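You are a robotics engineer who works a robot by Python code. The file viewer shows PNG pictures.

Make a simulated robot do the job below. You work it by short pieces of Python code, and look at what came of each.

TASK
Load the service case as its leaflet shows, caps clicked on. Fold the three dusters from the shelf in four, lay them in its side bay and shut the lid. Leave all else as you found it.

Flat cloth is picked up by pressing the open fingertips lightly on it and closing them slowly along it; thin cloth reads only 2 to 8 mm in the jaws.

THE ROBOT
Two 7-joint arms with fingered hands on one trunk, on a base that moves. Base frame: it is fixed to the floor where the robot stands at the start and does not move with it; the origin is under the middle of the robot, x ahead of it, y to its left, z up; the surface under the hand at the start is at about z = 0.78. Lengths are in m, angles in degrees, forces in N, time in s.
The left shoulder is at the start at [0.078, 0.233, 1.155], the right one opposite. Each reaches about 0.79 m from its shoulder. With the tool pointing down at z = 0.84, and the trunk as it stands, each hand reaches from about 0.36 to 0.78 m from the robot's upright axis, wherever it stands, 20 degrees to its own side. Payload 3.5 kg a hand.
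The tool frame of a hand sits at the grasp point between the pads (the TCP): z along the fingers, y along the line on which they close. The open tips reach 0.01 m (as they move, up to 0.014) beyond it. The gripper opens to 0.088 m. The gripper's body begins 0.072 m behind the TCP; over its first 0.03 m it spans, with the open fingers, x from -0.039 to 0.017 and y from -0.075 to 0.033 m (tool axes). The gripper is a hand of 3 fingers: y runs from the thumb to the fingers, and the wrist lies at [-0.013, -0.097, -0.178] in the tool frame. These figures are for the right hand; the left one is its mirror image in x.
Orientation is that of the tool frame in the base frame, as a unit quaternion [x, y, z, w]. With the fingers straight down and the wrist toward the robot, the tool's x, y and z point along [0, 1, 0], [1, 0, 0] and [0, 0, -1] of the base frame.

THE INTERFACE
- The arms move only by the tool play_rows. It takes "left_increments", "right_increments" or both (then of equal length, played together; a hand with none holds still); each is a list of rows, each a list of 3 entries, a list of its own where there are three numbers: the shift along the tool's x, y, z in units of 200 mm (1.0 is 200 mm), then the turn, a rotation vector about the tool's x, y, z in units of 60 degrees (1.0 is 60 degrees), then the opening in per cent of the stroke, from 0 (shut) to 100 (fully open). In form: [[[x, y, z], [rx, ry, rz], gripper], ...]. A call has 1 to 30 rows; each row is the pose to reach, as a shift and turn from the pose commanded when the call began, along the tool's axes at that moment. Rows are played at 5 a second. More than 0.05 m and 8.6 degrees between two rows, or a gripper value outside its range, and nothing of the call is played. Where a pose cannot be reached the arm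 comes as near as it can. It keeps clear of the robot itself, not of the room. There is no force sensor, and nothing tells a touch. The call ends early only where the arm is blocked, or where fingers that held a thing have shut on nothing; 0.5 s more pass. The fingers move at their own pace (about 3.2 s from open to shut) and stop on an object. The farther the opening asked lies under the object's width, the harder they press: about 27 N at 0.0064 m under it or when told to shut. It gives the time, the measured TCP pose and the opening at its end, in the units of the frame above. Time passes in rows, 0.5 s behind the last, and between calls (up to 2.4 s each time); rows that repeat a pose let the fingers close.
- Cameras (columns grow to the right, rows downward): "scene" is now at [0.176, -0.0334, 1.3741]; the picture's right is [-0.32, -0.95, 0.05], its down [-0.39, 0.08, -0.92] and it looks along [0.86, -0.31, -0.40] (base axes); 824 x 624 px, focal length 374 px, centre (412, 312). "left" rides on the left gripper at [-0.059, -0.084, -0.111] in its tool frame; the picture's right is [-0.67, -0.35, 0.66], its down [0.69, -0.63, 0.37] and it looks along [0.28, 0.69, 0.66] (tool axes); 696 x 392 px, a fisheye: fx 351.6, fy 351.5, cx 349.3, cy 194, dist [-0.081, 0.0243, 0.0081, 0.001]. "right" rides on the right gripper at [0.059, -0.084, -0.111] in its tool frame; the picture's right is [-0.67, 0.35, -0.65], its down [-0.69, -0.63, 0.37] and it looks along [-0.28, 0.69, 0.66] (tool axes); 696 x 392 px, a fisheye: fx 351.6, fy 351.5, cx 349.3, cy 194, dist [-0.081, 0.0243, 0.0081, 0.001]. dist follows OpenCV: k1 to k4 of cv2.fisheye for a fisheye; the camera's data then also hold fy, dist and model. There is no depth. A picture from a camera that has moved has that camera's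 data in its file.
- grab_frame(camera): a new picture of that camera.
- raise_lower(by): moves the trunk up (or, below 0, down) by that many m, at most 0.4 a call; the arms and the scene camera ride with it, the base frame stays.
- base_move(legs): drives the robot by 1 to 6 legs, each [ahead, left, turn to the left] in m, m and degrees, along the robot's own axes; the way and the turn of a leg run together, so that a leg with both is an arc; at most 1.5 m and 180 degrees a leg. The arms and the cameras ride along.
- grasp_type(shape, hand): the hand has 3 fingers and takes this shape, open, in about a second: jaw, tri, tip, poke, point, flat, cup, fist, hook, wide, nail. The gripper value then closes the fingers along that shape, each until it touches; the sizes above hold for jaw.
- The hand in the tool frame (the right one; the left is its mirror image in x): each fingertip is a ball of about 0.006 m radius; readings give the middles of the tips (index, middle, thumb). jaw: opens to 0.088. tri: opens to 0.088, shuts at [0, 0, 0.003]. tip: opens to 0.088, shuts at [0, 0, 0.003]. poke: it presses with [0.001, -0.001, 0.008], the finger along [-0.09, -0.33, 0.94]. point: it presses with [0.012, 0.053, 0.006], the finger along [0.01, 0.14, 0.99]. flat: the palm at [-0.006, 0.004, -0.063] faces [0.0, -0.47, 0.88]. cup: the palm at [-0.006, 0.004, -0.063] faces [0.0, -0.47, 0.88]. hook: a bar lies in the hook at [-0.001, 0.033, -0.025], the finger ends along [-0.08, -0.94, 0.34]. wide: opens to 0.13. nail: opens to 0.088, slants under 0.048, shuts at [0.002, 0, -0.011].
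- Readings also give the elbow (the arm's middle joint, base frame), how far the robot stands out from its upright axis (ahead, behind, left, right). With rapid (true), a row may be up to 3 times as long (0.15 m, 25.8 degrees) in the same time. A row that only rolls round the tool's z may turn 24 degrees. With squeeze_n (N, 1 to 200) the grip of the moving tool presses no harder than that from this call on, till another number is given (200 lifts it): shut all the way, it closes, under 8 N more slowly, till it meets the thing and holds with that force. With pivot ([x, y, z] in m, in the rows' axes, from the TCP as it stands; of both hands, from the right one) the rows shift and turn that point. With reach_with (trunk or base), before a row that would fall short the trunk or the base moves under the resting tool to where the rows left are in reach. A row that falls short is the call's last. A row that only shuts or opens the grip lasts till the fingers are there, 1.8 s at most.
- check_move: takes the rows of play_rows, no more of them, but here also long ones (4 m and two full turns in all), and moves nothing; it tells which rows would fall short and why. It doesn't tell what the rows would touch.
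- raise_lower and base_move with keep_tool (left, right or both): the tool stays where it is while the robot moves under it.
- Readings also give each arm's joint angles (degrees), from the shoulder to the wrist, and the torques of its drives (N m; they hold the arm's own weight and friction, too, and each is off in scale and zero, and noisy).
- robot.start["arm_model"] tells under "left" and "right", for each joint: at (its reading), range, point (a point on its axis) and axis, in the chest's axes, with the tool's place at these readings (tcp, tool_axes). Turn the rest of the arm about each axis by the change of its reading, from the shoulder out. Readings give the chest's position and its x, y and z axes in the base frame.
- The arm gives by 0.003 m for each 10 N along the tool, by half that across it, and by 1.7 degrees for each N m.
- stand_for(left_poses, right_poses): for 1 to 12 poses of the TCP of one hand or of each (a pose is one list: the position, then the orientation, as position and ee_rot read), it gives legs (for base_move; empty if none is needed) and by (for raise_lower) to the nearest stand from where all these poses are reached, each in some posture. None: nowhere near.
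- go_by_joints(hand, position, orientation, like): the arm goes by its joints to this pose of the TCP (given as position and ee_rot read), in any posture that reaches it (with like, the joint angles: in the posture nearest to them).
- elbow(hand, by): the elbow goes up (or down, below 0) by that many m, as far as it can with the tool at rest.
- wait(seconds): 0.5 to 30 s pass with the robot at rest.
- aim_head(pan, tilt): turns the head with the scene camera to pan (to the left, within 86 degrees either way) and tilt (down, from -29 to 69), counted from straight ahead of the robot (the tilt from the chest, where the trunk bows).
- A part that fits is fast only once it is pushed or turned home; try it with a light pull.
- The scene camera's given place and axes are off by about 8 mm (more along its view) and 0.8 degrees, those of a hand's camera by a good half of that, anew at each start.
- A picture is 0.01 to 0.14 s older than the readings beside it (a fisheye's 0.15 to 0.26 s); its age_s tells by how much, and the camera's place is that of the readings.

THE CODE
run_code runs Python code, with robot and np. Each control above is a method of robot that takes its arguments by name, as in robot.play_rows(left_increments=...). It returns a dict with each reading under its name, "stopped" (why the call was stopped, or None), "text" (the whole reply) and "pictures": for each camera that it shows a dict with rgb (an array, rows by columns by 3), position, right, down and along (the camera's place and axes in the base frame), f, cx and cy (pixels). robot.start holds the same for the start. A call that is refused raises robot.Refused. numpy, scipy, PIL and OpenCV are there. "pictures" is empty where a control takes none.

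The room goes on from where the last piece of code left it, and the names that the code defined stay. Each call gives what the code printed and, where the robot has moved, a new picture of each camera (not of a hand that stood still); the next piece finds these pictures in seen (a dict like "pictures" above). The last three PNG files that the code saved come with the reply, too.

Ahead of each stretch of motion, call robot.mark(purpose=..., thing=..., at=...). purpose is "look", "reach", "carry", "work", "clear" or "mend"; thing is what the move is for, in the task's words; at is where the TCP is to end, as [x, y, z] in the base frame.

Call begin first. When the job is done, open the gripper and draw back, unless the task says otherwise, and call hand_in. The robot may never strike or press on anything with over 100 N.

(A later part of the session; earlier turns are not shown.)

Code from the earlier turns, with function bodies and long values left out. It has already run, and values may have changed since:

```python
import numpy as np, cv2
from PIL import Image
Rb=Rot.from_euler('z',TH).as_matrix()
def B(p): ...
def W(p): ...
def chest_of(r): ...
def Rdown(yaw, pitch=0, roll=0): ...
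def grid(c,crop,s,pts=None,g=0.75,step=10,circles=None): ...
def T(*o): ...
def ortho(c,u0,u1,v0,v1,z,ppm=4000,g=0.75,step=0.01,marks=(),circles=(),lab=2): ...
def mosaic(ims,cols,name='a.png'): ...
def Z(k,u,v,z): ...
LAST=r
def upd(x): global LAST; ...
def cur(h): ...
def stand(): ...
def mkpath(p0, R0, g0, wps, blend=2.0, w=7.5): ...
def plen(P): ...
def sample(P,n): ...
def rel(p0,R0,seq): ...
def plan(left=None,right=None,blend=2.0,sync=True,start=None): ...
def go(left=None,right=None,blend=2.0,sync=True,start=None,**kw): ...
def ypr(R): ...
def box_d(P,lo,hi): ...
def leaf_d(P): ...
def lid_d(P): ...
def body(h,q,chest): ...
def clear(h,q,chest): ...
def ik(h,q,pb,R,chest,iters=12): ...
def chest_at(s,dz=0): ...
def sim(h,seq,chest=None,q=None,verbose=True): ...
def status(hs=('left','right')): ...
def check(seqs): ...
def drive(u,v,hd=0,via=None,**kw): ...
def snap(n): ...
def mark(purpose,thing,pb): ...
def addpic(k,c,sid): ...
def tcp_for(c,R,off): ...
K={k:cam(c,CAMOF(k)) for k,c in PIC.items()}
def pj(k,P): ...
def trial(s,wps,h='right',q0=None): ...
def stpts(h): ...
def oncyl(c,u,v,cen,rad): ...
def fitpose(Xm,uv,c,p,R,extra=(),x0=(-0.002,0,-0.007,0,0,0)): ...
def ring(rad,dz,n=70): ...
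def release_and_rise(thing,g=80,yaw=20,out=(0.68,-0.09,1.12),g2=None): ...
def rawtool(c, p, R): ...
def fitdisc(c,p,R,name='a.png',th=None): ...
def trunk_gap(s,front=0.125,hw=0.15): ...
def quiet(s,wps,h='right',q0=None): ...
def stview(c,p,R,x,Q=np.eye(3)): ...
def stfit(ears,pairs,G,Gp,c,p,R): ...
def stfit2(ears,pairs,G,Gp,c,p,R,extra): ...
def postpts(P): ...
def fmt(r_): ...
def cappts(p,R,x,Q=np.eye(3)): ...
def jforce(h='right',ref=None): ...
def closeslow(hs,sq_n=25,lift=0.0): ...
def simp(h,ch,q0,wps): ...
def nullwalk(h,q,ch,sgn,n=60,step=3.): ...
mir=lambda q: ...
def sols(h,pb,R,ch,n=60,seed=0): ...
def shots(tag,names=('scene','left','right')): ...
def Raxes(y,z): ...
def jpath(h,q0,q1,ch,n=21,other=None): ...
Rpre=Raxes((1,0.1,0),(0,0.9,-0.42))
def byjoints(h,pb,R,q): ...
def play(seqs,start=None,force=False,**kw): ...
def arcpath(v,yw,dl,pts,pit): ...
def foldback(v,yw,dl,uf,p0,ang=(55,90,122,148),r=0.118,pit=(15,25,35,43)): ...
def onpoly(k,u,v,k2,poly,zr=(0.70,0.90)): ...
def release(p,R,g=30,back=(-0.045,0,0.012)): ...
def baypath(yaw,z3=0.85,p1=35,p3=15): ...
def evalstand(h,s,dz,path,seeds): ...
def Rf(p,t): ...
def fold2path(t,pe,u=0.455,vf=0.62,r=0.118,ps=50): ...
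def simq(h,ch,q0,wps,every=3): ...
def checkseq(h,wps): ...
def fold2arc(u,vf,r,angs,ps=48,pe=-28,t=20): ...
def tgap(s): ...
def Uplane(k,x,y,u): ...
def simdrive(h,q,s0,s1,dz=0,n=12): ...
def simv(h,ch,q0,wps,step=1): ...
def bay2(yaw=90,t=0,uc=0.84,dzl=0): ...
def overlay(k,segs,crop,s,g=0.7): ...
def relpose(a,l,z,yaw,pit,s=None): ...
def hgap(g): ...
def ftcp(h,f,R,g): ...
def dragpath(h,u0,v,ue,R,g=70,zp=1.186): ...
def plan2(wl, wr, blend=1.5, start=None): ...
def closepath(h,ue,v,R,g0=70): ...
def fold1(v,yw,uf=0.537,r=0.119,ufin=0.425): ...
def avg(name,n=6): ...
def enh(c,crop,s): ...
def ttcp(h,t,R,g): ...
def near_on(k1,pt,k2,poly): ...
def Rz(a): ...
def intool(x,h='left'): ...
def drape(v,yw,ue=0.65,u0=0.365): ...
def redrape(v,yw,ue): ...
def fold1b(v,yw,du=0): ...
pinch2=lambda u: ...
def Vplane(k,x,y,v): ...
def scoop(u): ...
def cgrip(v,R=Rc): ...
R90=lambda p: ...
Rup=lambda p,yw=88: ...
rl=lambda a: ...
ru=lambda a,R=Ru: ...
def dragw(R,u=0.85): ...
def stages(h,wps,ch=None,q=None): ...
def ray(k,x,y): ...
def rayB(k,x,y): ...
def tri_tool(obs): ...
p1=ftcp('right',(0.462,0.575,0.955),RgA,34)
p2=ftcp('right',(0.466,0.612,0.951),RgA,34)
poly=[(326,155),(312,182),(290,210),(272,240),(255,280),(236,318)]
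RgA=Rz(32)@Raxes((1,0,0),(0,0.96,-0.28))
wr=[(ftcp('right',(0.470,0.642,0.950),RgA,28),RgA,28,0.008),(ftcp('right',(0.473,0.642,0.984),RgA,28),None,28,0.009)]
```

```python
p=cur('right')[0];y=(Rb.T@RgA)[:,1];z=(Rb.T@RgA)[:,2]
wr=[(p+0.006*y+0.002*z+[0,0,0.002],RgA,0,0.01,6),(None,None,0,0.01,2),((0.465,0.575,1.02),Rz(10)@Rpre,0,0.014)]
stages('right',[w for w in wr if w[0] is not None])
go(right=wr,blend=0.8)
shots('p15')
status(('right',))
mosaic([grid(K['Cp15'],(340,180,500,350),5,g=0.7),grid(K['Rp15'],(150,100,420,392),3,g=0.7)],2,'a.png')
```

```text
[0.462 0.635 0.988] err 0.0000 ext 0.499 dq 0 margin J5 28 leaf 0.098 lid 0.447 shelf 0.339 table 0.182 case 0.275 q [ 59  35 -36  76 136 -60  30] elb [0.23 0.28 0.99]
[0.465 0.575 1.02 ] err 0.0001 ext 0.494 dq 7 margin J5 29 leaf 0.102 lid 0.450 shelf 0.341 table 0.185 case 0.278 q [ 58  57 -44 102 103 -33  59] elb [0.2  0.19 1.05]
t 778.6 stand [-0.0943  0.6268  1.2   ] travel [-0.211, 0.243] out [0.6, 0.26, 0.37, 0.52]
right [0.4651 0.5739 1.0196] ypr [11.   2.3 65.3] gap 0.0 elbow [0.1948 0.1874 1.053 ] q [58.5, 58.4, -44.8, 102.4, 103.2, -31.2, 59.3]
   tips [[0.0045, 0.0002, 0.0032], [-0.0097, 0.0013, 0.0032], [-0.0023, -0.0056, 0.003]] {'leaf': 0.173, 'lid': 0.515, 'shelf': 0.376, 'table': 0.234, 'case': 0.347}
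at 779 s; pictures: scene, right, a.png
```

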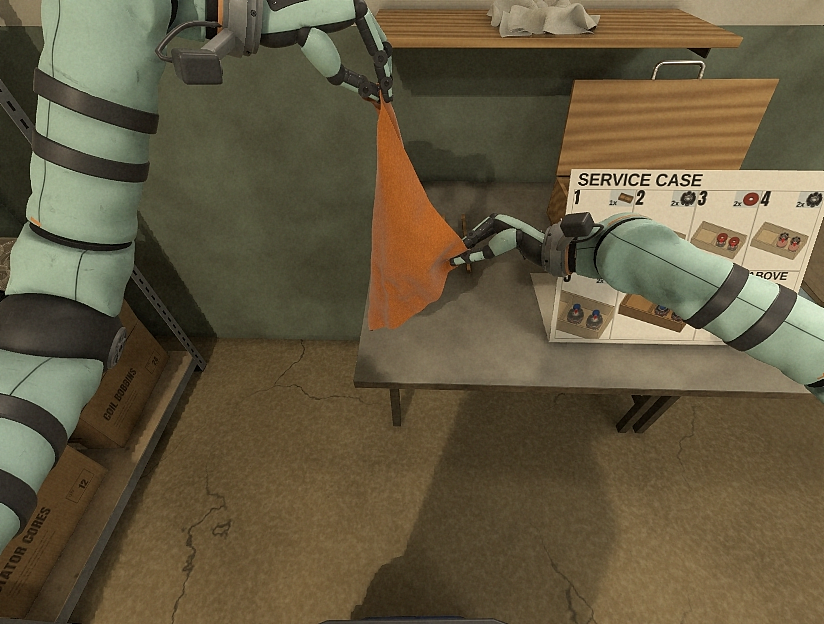

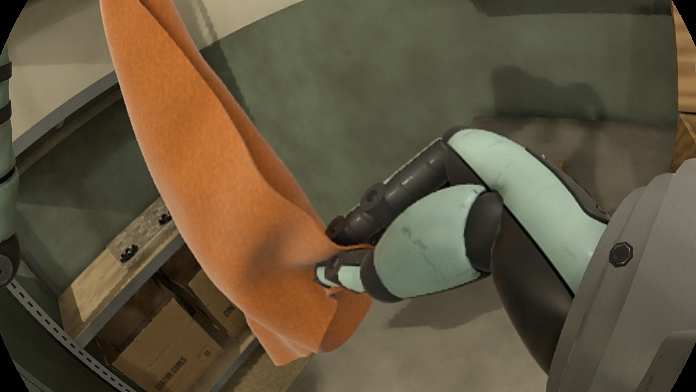

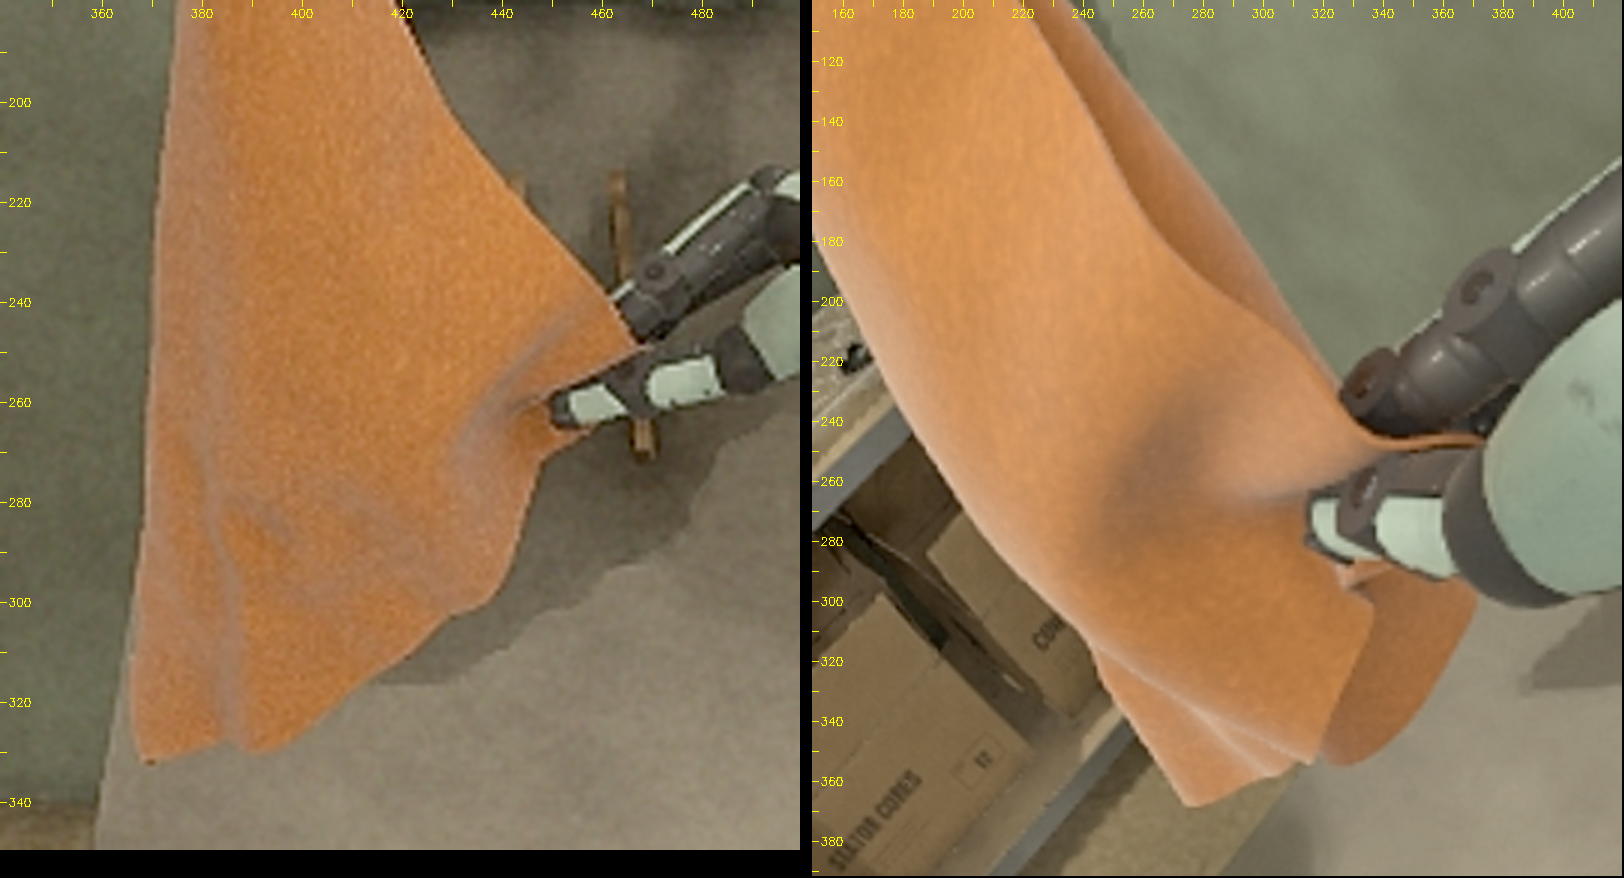

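```python
wl=[((0.46,0.70,1.18),Rdown(-35,24),0,0.018),((0.43,0.741,1.13),Rdown(-5,16),0,0.018)]
wr=[((0.45,0.535,1.07),Rdown(8,12,35),0,0.018),((0.43,0.513,1.13),Rdown(5,16),0,0.018)]
stages('left',wl);stages('right',wr)
mark('mend','orange duster',(0.43,0.513,1.13))
play(plan2(wl,wr,blend=2))
shots('p16')
status()
```

```text
[0.46 0.7  1.18] err 0.0002 ext 0.461 dq 9 margin J4 37 leaf 0.433 lid 0.702 shelf 0.370 table 0.334 case 0.625 q [  77   40  -20  107   87 -100   57] elb [0.25 0.98 1.1 ]
[0.43  0.741 1.13 ] err 0.0002 ext 0.392 dq 10 margin J4 26 leaf 0.448 lid 0.731 shelf 0.403 table 0.371 case 0.636 q [  82   49  -36  118   92 -125  105] elb [0.24 1.01 1.13]
[0.45  0.535 1.07 ] err 0.0002 ext 0.409 dq 8 margin J4 27 leaf 0.175 lid 0.517 shelf 0.377 table 0.239 case 0.352 q [ 74  71 -51 117  79 -53  88] elb [0.19 0.17 1.14]
[0.43  0.513 1.13 ] err 0.0000 ext 0.355 dq 10 margin J4 22 leaf 0.233 lid 0.567 shelf 0.395 table 0.321 case 0.414 q [ 102   67  -63  122   91 -100  107] elb [0.22 0.21 1.23]
t 782.7 stand [-0.0943  0.6268  1.2   ] travel [-0.211, 0.243] out [0.56, 0.26, 0.45, 0.48]
left [0.4305 0.7424 1.1306] ypr [-4.7 16.1  0.1] gap 0.0 elbow [0.2413 1.012  1.133 ] q [82.3, 49.4, -35.8, 119.0, 92.1, -125.9, 106.1]
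   tips [[-0.0063, 0.0059, 0.004], [0.0068, 0.0018, 0.0031], [-0.002, -0.0001, 0.0013]] {'leaf': 0.463, 'lid': 0.756, 'shelf': 0.435, 'table': 0.399, 'case': 0.643}
right [0.4298 0.514  1.1313] ypr [ 5.3 16.1 -0.2] gap 0.0 elbow [0.2176 0.2126 1.232 ] q [101.7, 66.7, -62.5, 122.1, 91.1, -100.7, 107.3]
   tips [[0.006, 0.0006, 0.0033], [-0.0084, -0.001, 0.0021], [-0.0009, -0.0023, 0.0018]] {'leaf': 0.312, 'lid': 0.635, 'shelf': 0.435, 'table': 0.399, 'case': 0.499}
at 783 s; pictures: scene, right, left
```

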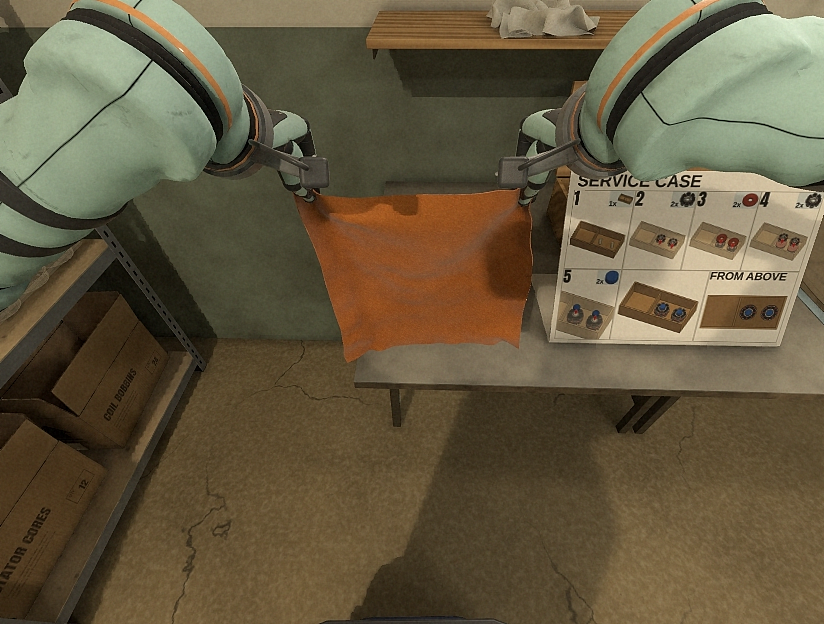

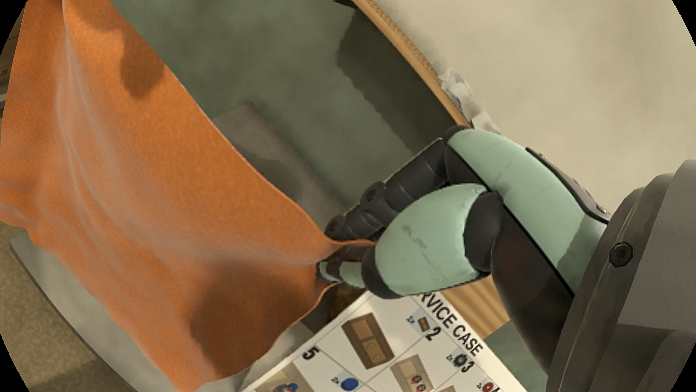

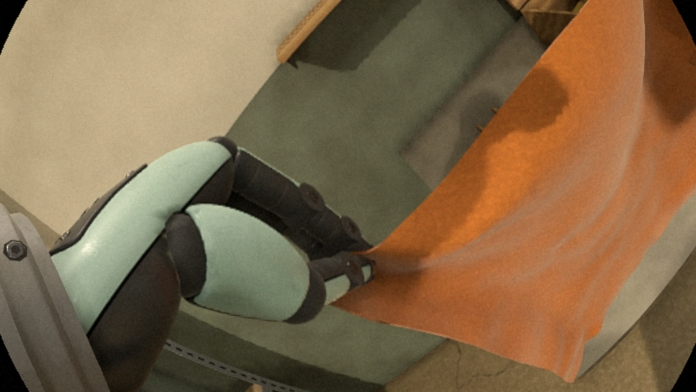

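```python
mosaic([grid(K['Cp16'],(280,170,560,400),4,g=0.7)],1,'a.png')
for pt in [(355,382),(500,386),(700,391),(385,182)]: print(pt,Z('Cp16',*pt,0.78))
print('BL',T(('Cp16',346,362),('Lp16',571,384)),'BR',T(('Cp16',519,349),('Rp16',187,394)))
print(T(('Cp16',346,362),('Rp16',-5,222)))
```

```text
(355, 382) [0.4185 0.7327 0.78  ]
(500, 386) [0.4129 0.4826 0.78  ]
(700, 391) [0.4064 0.1459 0.78  ]
(385, 182) [1.1072 0.7234 0.78  ]
BL (array([0.3966, 0.7331, 0.8718]), array([0.0002, 0.0002])) BR (array([0.4287, 0.4634, 0.8648]), array([0.0012, 0.0012]))
(array([0.3992, 0.7312, 0.8637]), array([0.0041, 0.0041]))
at 783 s; pictures: a.png
```

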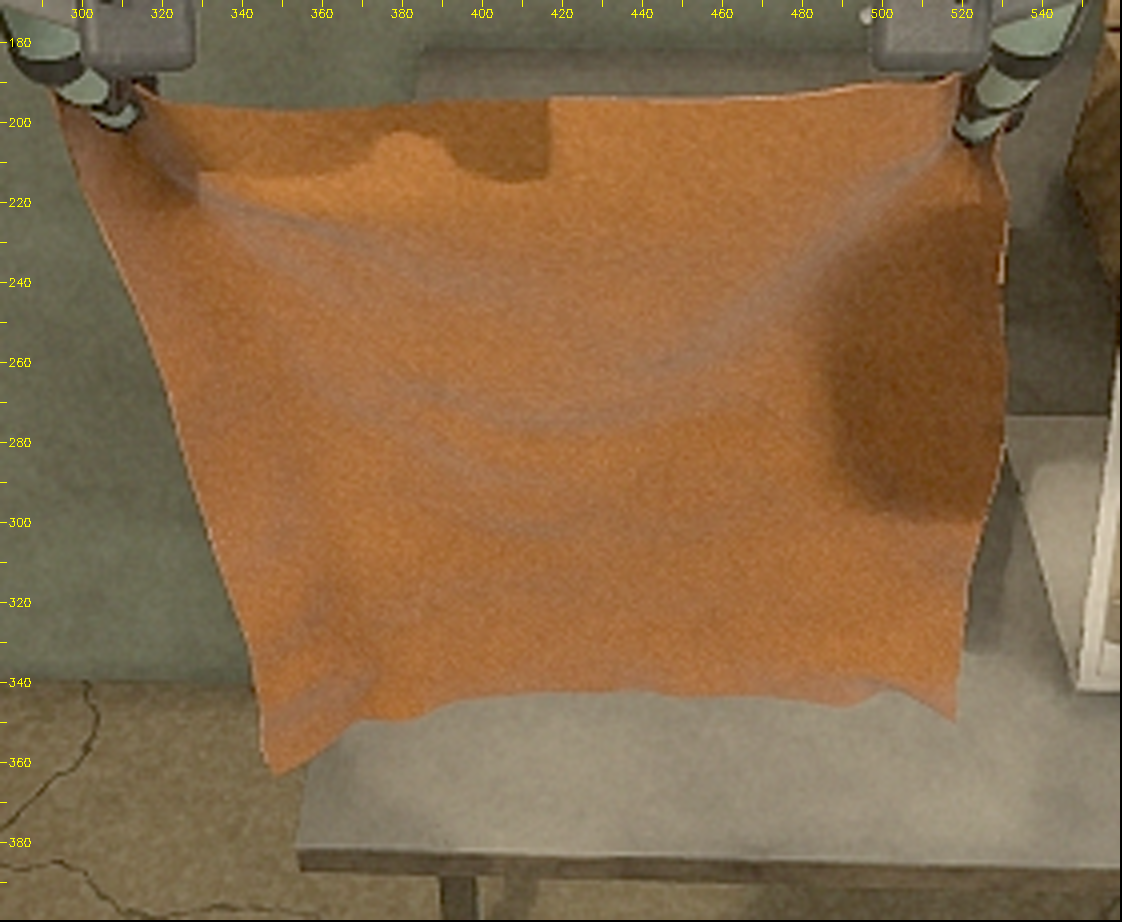

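```python
shots('p17')
mosaic([grid(K['Cp17'],(280,170,560,400),3,g=0.7)],1,'a.png')
mosaic([grid(K['Lp17'],(300,180,696,392),2,g=0.7),grid(K['Rp17'],(0,180,396,392),2,g=0.7)],2,'b.png')
```

```text
at 786 s; pictures: a.png, b.png
```

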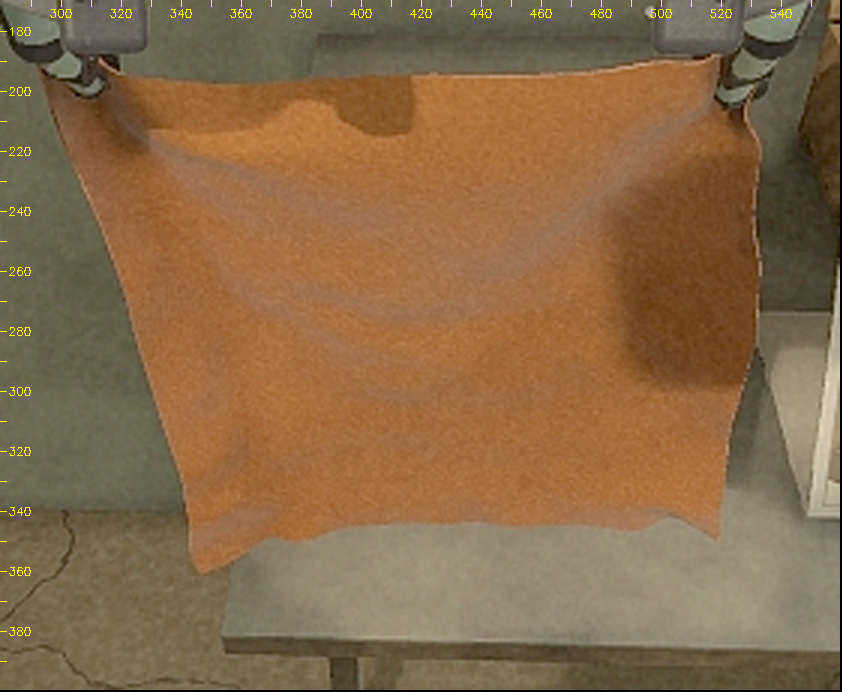

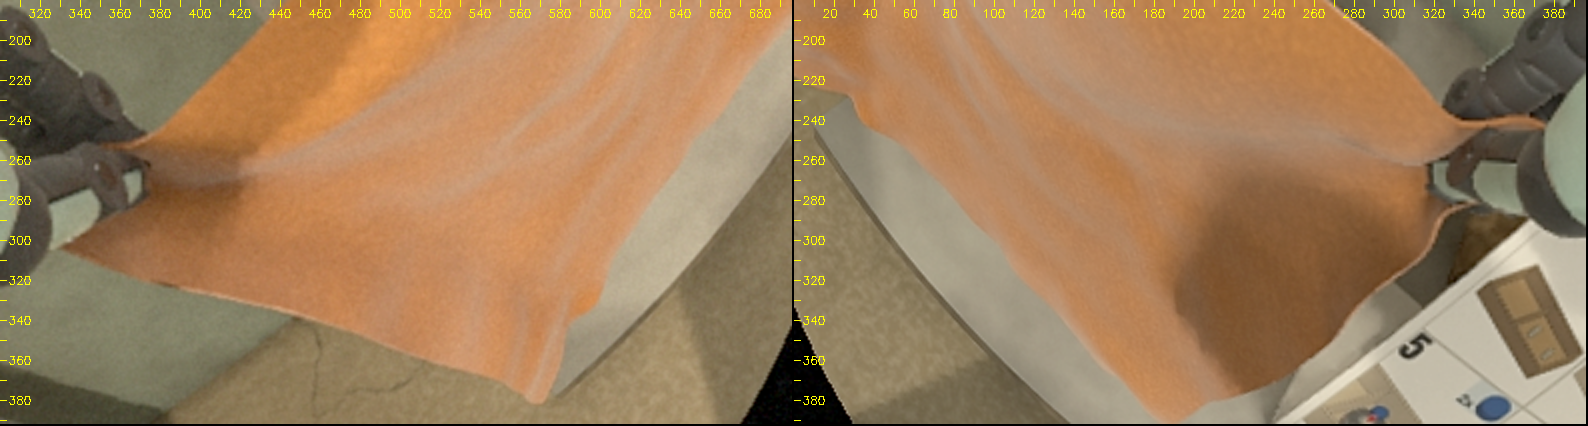

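```python
wl=drape(0.750,-5,0.632,0.378);wr=drape(0.512,5,0.626,0.378)
wr=[((p[0],p[1],p[2]-0.006*(i<4)),R,g,s) for i,(p,R,g,s) in enumerate(wr)]
print(simp('left',chest_of(LAST),LAST['left_joint angles'],wl)[1]);print(simp('right',chest_of(LAST),LAST['right_joint angles'],wr)[1])
sq=plan2(wl,wr,blend=3);check(sq)
```

```text
err 0.0001 ext 0.547 dq 5 margin J4 9 leaf 0.303 lid 0.561 shelf 0.321 table 0.109 case 0.446 q [ 70  26 -52  55  42 -53  59] elb [0.25 0.92 1.02]
err 0.0001 ext 0.532 dq 5 margin J4 6 leaf 0.083 lid 0.382 shelf 0.318 table 0.106 case 0.232 q [ 78  36 -77  62  48 -49  79] elb [0.27 0.32 1.07]
every row is in reach
left fingertips at the last pose, as now bent (base frame): [[0.701, 0.681, 0.837], [0.7, 0.694, 0.837], [0.696, 0.687, 0.838]]
right fingertips at the last pose, as now bent (base frame): [[0.671, 0.458, 0.837], [0.669, 0.443, 0.836], [0.668, 0.451, 0.837]]
at 788 s; pictures: scene
```

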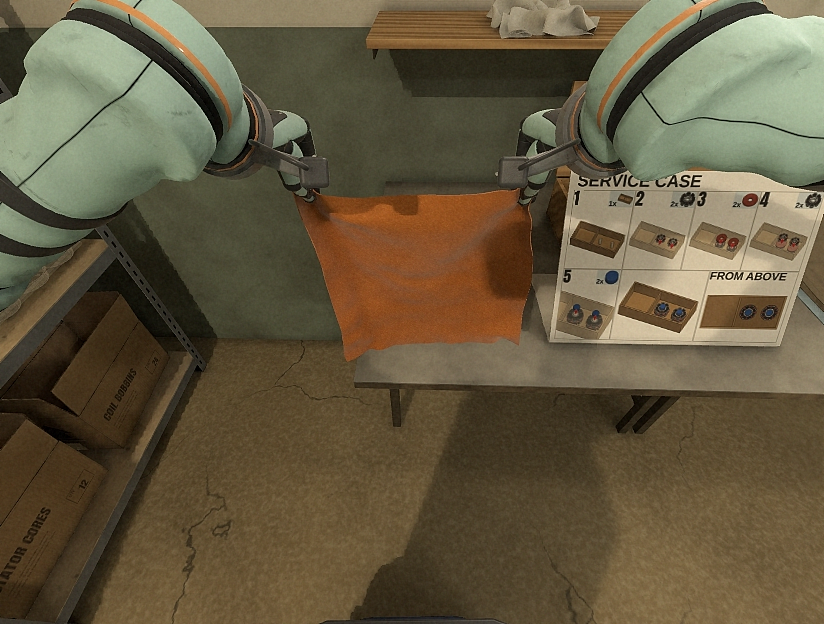

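```python
mark('work','orange duster',(0.626,0.512,0.84))
play(sq,force=True)
upd(robot.aim_head(pan=0,tilt=45))
shots('p18')
status()
Image.fromarray(ortho(K['Cp18'],0.34,0.70,0.42,0.82,0.782,ppm=2500,g=0.7)).save('a.png')
```

```text
t 796.6 stand [-0.0943  0.6268  1.2   ] travel [-0.211, 0.243] out [0.76, 0.26, 0.37, 0.39]
left [0.6305 0.7483 0.8384] ypr [-5.6 13.7 -0.2] gap 0.0 elbow [0.2473 0.9232 1.014 ] q [68.8, 26.6, -50.2, 57.7, 41.8, -54.6, 59.0]
   tips [[-0.0063, 0.0059, 0.004], [0.0068, 0.0018, 0.0031], [-0.0018, 0.0014, 0.0009]] {'leaf': 0.303, 'lid': 0.562, 'shelf': 0.326, 'table': 0.111, 'case': 0.448}
right [0.6265 0.5111 0.8395] ypr [ 4.5 14.   0.1] gap 0.0 elbow [0.2718 0.3119 1.067 ] q [78.4, 36.7, -76.3, 64.4, 47.5, -50.2, 80.3]
   tips [[0.006, 0.0006, 0.0033], [-0.0094, -0.0008, 0.003], [-0.0012, -0.002, 0.0019]] {'leaf': 0.083, 'lid': 0.384, 'shelf': 0.326, 'table': 0.109, 'case': 0.233}
at 797 s; pictures: scene, right, left, a.png
```

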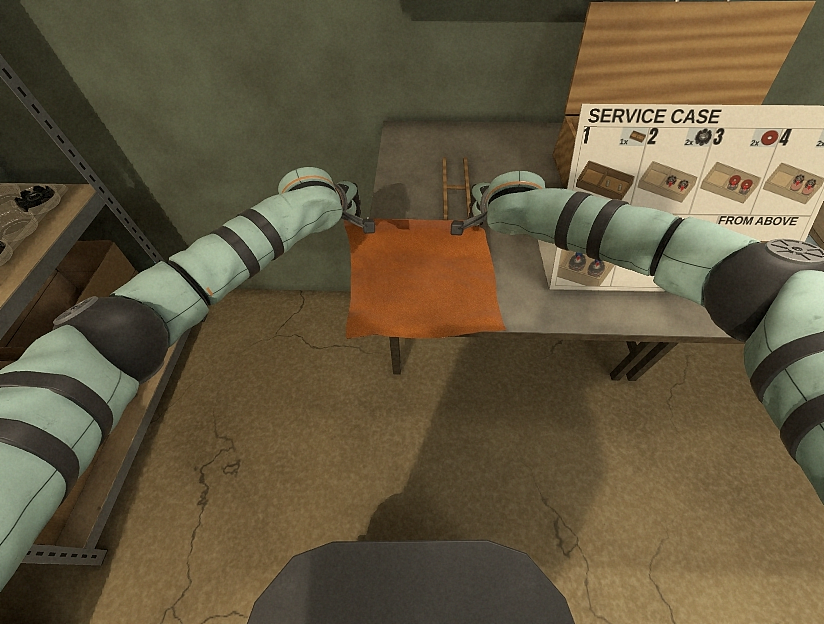

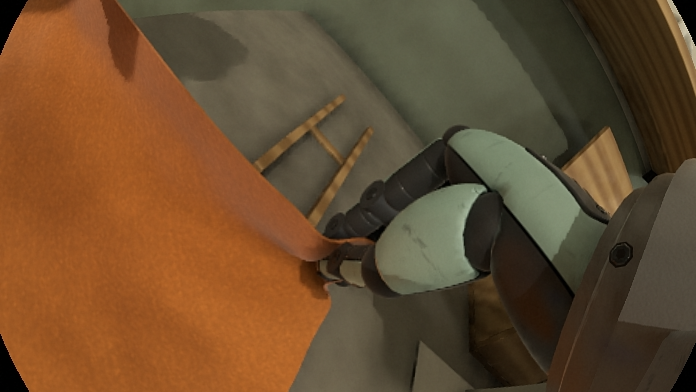

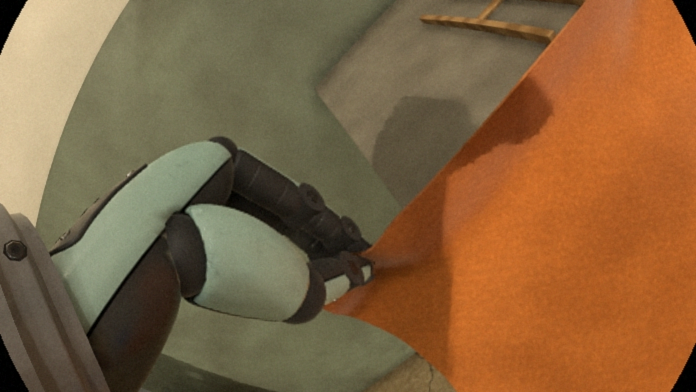

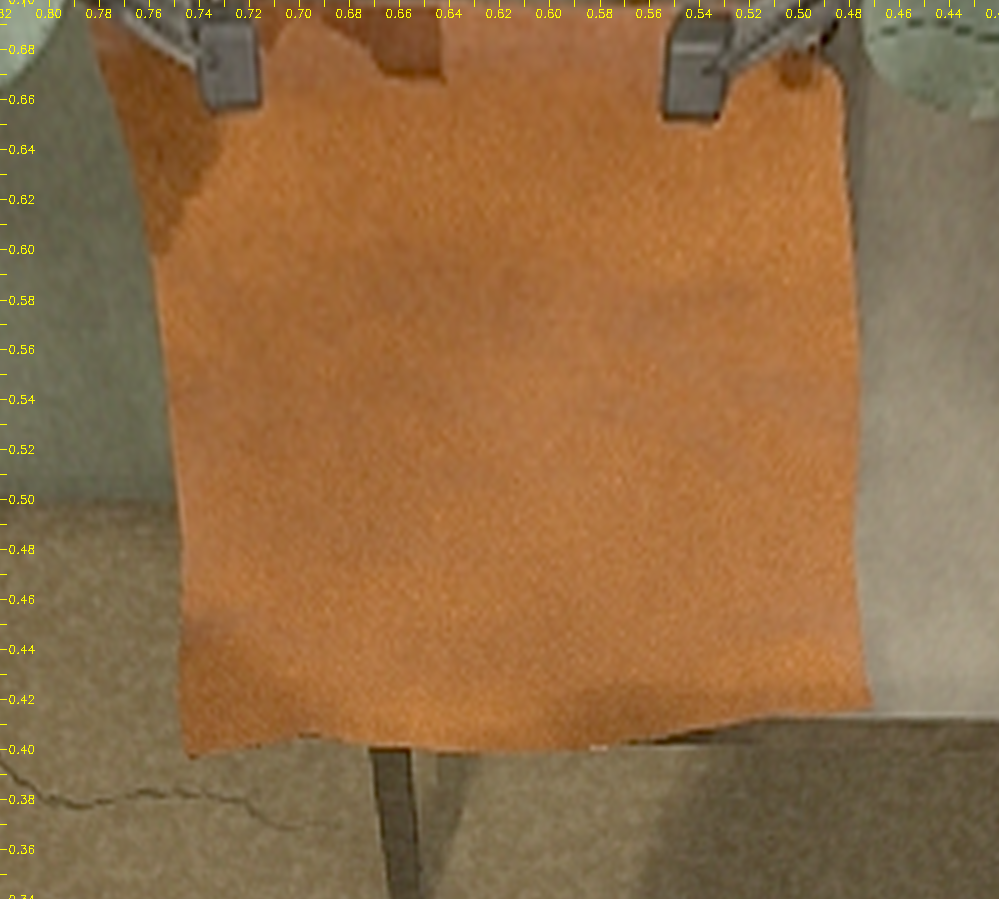

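```python
def foldarc(uc,r,v0,v1,yw,ze=0.808):
    A=[(45,16),(82,25),(115,35),(143,43)]
    w=[((uc+0.98*r*np.cos(np.radians(a)),v0+(v1-v0)*a/160,0.787+0.92*r*np.sin(np.radians(a))),Rdown(yw,pt),0,0.016) for a,pt in A]
    return w+[((uc-r+0.006,v1,ze),Rdown(yw,48),0,0.012)]
wl=foldarc(0.528,0.124,0.748,0.725,-3);wr=foldarc(0.551,0.106,0.511,0.489,8,0.812)
for w in wl+wr: print(np.round(w[0],3))
print(simp('left',chest_of(LAST),LAST['left_joint angles'],wl)[1]);print(simp('right',chest_of(LAST),LAST['right_joint angles'],wr)[1])
mark('work','orange duster',wr[-1][0])
play(plan2(wl,wr))
shots('p19')
status()
Image.fromarray(ortho(K['Cp19'],0.34,0.62,0.42,0.82,0.785,ppm=3000,g=0.7)).save('a.png')
```

```text
[0.614 0.742 0.868]
[0.545 0.736 0.9  ]
[0.477 0.731 0.89 ]
[0.431 0.727 0.856]
[0.41  0.725 0.808]
[0.624 0.505 0.856]
[0.565 0.5   0.884]
[0.507 0.495 0.875]
[0.468 0.491 0.846]
[0.451 0.489 0.812]
err 0.0001 ext 0.539 dq 6 margin J4 28 leaf 0.299 lid 0.563 shelf 0.324 table 0.070 case 0.448 q [ 30  34 -60 109 -30 -76 111] elb [0.09 1.   0.89]
err 0.0001 ext 0.525 dq 7 margin J4 32 leaf 0.078 lid 0.383 shelf 0.325 table 0.047 case 0.232 q [ 42  50 -71 108 -25 -74 127] elb [0.15 0.2  0.96]
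t 801.2 stand [-0.0943  0.6268  1.2   ] travel [-0.211, 0.243] out [0.56, 0.26, 0.44, 0.49]
left [0.4102 0.7235 0.8083] ypr [-3.1 47.7  0.4] gap 0.0 elbow [0.0903 1.0043 0.89  ] q [30.6, 34.3, -61.0, 109.7, -29.2, -77.0, 111.0]
   tips [[-0.0057, 0.0043, 0.0035], [0.0059, 0.0018, 0.0016], [-0.0018, 0.001, 0.0016]] {'leaf': 0.354, 'lid': 0.728, 'shelf': 0.574, 'table': 0.073, 'case': 0.576}
right [0.4505 0.4883 0.8116] ypr [ 8.3 47.9 -0.1] gap 0.0 elbow [0.1474 0.2012 0.962 ] q [42.1, 50.0, -71.2, 108.7, -24.8, -73.7, 126.7]
   tips [[0.0054, 0.0003, 0.0028], [-0.0094, -0.0008, 0.003], [-0.0004, -0.0032, 0.0013]] {'leaf': 0.143, 'lid': 0.565, 'shelf': 0.537, 'table': 0.05, 'case': 0.377}
at 801 s; pictures: scene, right, left, a.png
```

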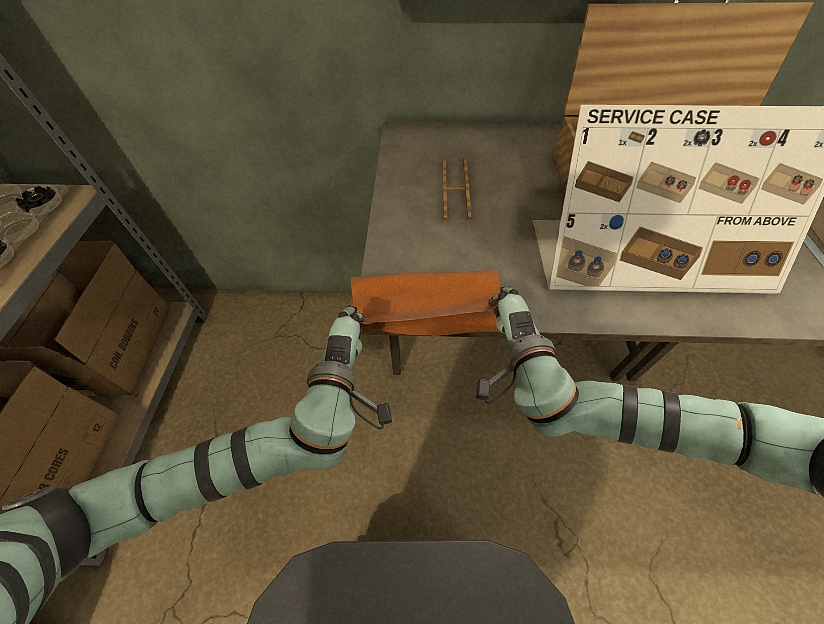

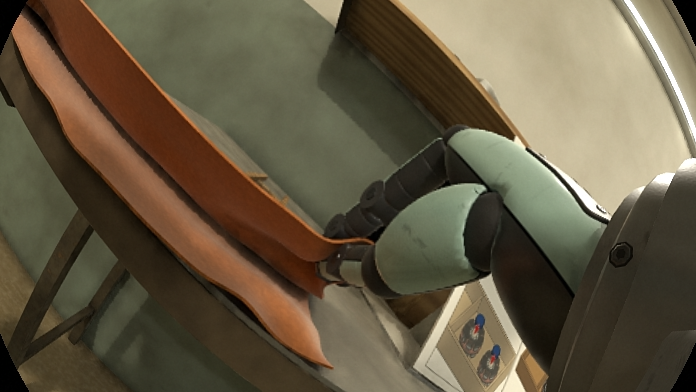

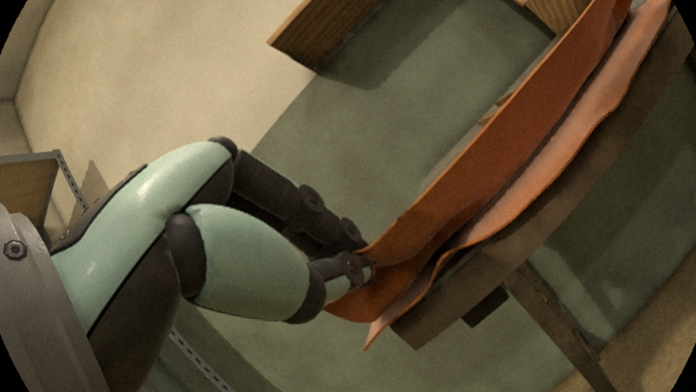

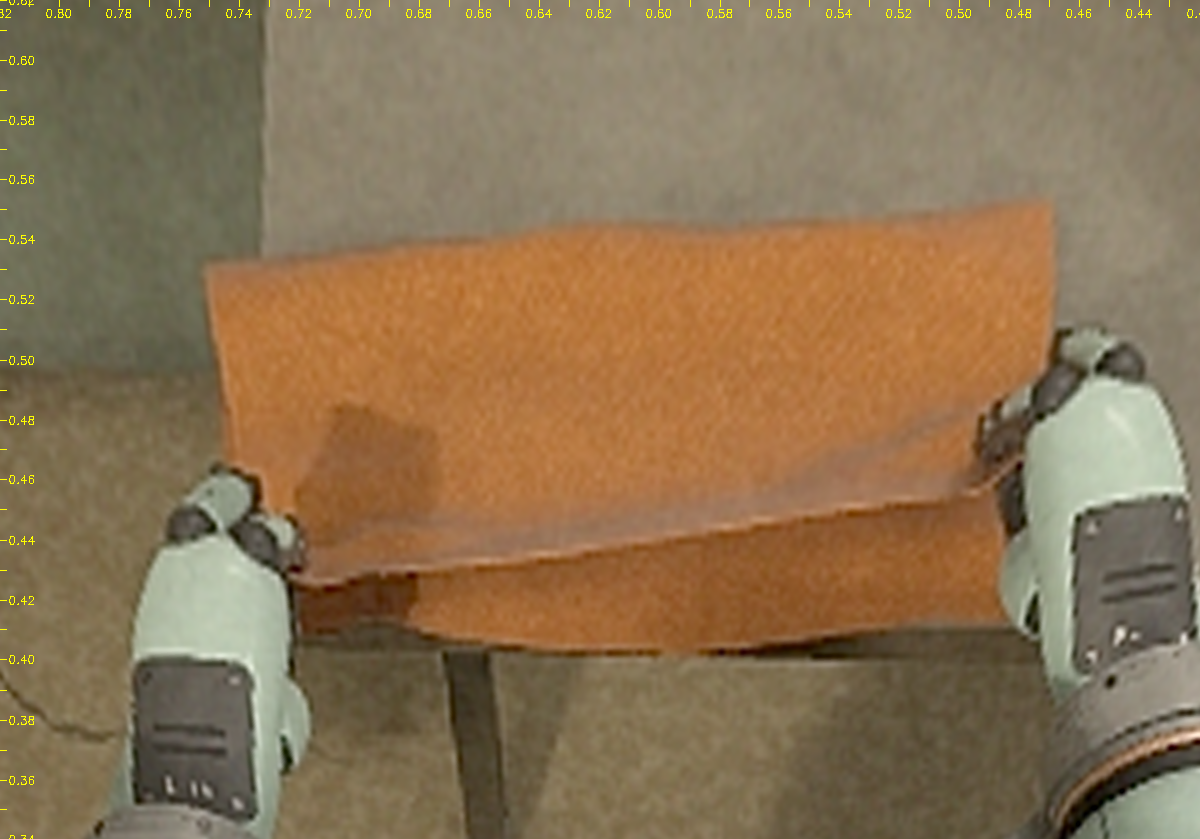

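```python
print('BR',Z('Rp19',332,367,0.783),T(('Cp19',506,331),('Rp19',332,367)))
print('BL',T(('Cp18',346,337),('Lp19',365,350)))
topR=[(60,0),(120,52),(200,130),(270,197),(325,238)];botR=[(10,15),(45,100),(75,165),(140,235),(200,278),(260,320),(300,358),(332,367)]
for v in (0.66,0.60,0.54):
    u={0.66:0.433,0.60:0.441,0.54:0.45}[v]
    q=pj('Cp19',W(np.array([u,v,0.785])));print('top',v,near_on('Cp19',q,'Rp19',topR))
    q=pj('Cp19',W(np.array([{0.66:0.405,0.60:0.402,0.54:0.408}[v],v,0.785])));print('bot',v,near_on('Cp19',q,'Rp19',botR))
```

```text
BR [0.4162 0.4669 0.783 ] (array([0.4113, 0.4702, 0.785 ]), array([0.0007, 0.0007]))
BL (array([0.4017, 0.7449, 0.7795]), array([0.0014, 0.0014]))
top 0.66 (np.float64(0.0002), array([0.4203, 0.6587, 0.8041]), array([67.5,  6.5]))
bot 0.66 (np.float64(0.0), array([0.4074, 0.6602, 0.7813]), array([17.875, 34.125]))
top 0.6 (np.float64(0.0001), array([0.4233, 0.6013, 0.8105]), array([136. ,  67.6]))
bot 0.6 (np.float64(0.0001), array([0.4093, 0.5995, 0.7731]), array([ 63., 139.]))
top 0.54 (np.float64(0.0001), array([0.4303, 0.5443, 0.813 ]), array([235. , 163.5]))
bot 0.54 (np.float64(0.0001), array([0.4145, 0.5384, 0.7748]), array([168.5  , 255.425]))
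at 801 s; pictures: none, as the robot has not moved
```

```python
wl=release((0.402,0.725,0.799),Rdown(-3,50));wr=release((0.443,0.489,0.802),Rdown(8,50),back=(-0.062,0,0.014))
print(simp('left',chest_of(LAST),LAST['left_joint angles'],wl)[1]);print(simp('right',chest_of(LAST),LAST['right_joint angles'],wr)[1])
mark('clear','orange duster',wr[-1][0])
play(plan2(wl,wr,blend=0.8))
shots('p20')
status()
Image.fromarray(ortho(K['Cp20'],0.34,0.62,0.42,0.82,0.785,ppm=3000,g=0.7)).save('a.png')
```

```text
err 0.0002 ext 0.393 dq 2 margin J4 27 leaf 0.355 lid 0.729 shelf 0.577 table 0.069 case 0.578 q [ 25  36 -63 117 -34 -81 112] elb [0.06 1.01 0.88]
err 0.0002 ext 0.398 dq 2 margin J4 25 leaf 0.141 lid 0.566 shelf 0.540 table 0.041 case 0.378 q [ 35  52 -72 119 -28 -82 126] elb [0.12 0.19 0.95]
t 804.2 stand [-0.0943  0.6268  1.2   ] travel [-0.211, 0.243] out [0.51, 0.26, 0.45, 0.51]
left [0.3638 0.7258 0.8195] ypr [-2.8 50.1 -0.1] gap 0.0301 elbow [0.0592 1.0155 0.883 ] q [24.7, 35.9, -62.7, 117.4, -34.5, -81.1, 111.5]
   tips [[-0.0052, 0.0232, 0.004], [0.0101, 0.0221, 0.0037], [0.001, -0.0229, 0.003]] {'leaf': 0.388, 'lid': 0.768, 'shelf': 0.612, 'table': 0.116, 'case': 0.612}
right [0.3878 0.4898 0.8253] ypr [ 8.1 50.1  0.2] gap 0.0339 elbow [0.1127 0.185  0.95  ] q [34.4, 52.0, -71.0, 120.0, -28.9, -81.7, 125.8]
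   tips [[0.0047, 0.0225, 0.0023], [-0.0091, 0.0225, 0.0032], [-0.0002, -0.0224, 0.0021]] {'leaf': 0.201, 'lid': 0.626, 'shelf': 0.587, 'table': 0.099, 'case': 0.436}
at 805 s; pictures: scene, right, left, a.png
```

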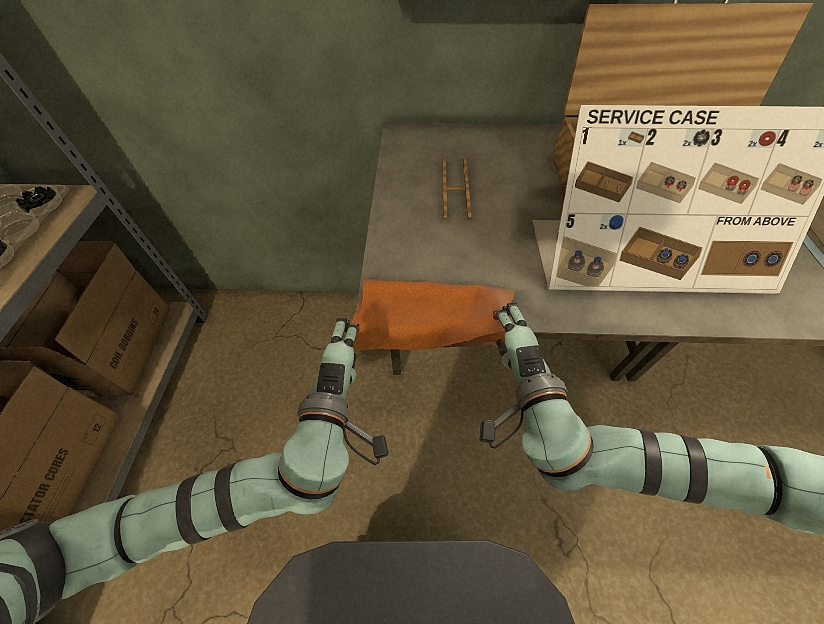

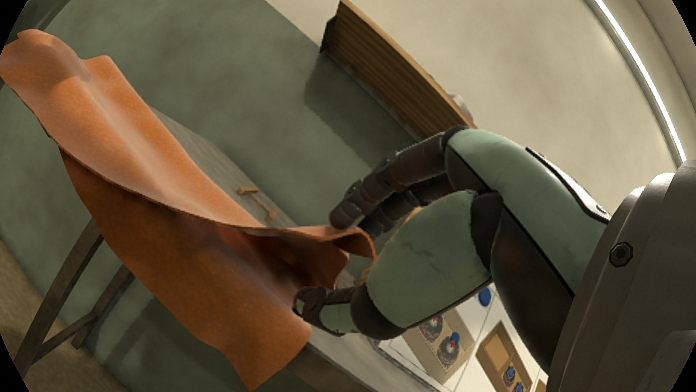

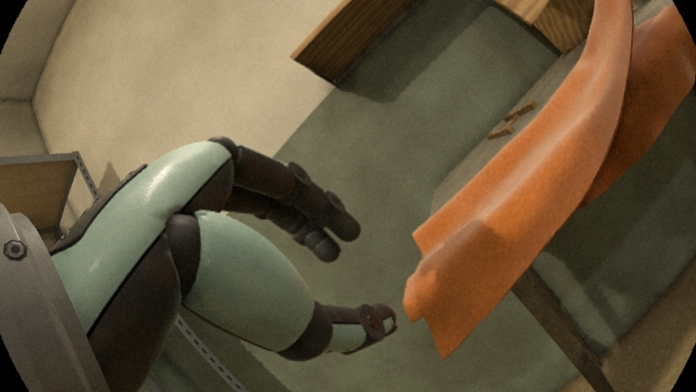

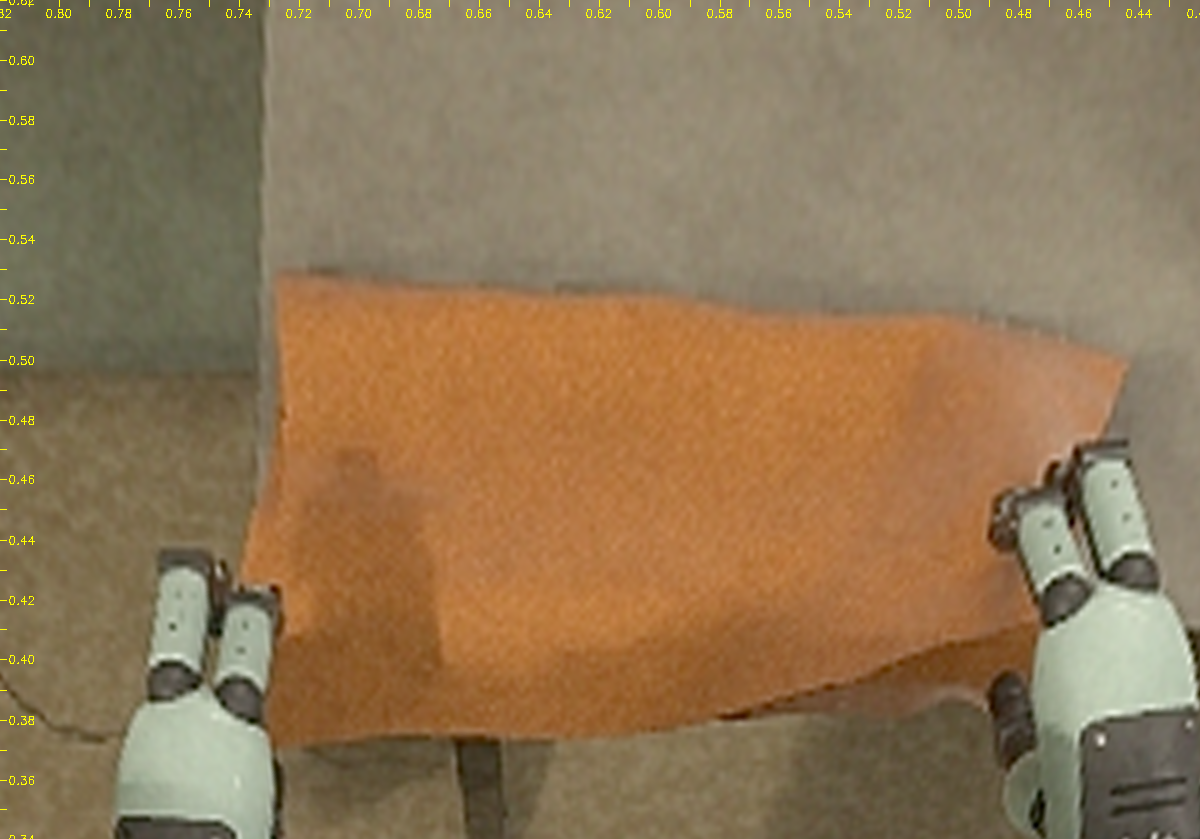

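```python
shots('p21')
mosaic([grid(K['Rp21'],(200,170,420,392),4,g=0.55),grid(K['Cp21'],(450,270,550,370),8,g=0.6)],2,'a.png')
Image.fromarray(ortho(K['Cp21'],0.34,0.62,0.42,0.82,0.785,ppm=2500,g=0.7)).save('b.png')
```

```text
at 805 s; pictures: a.png, b.png
```

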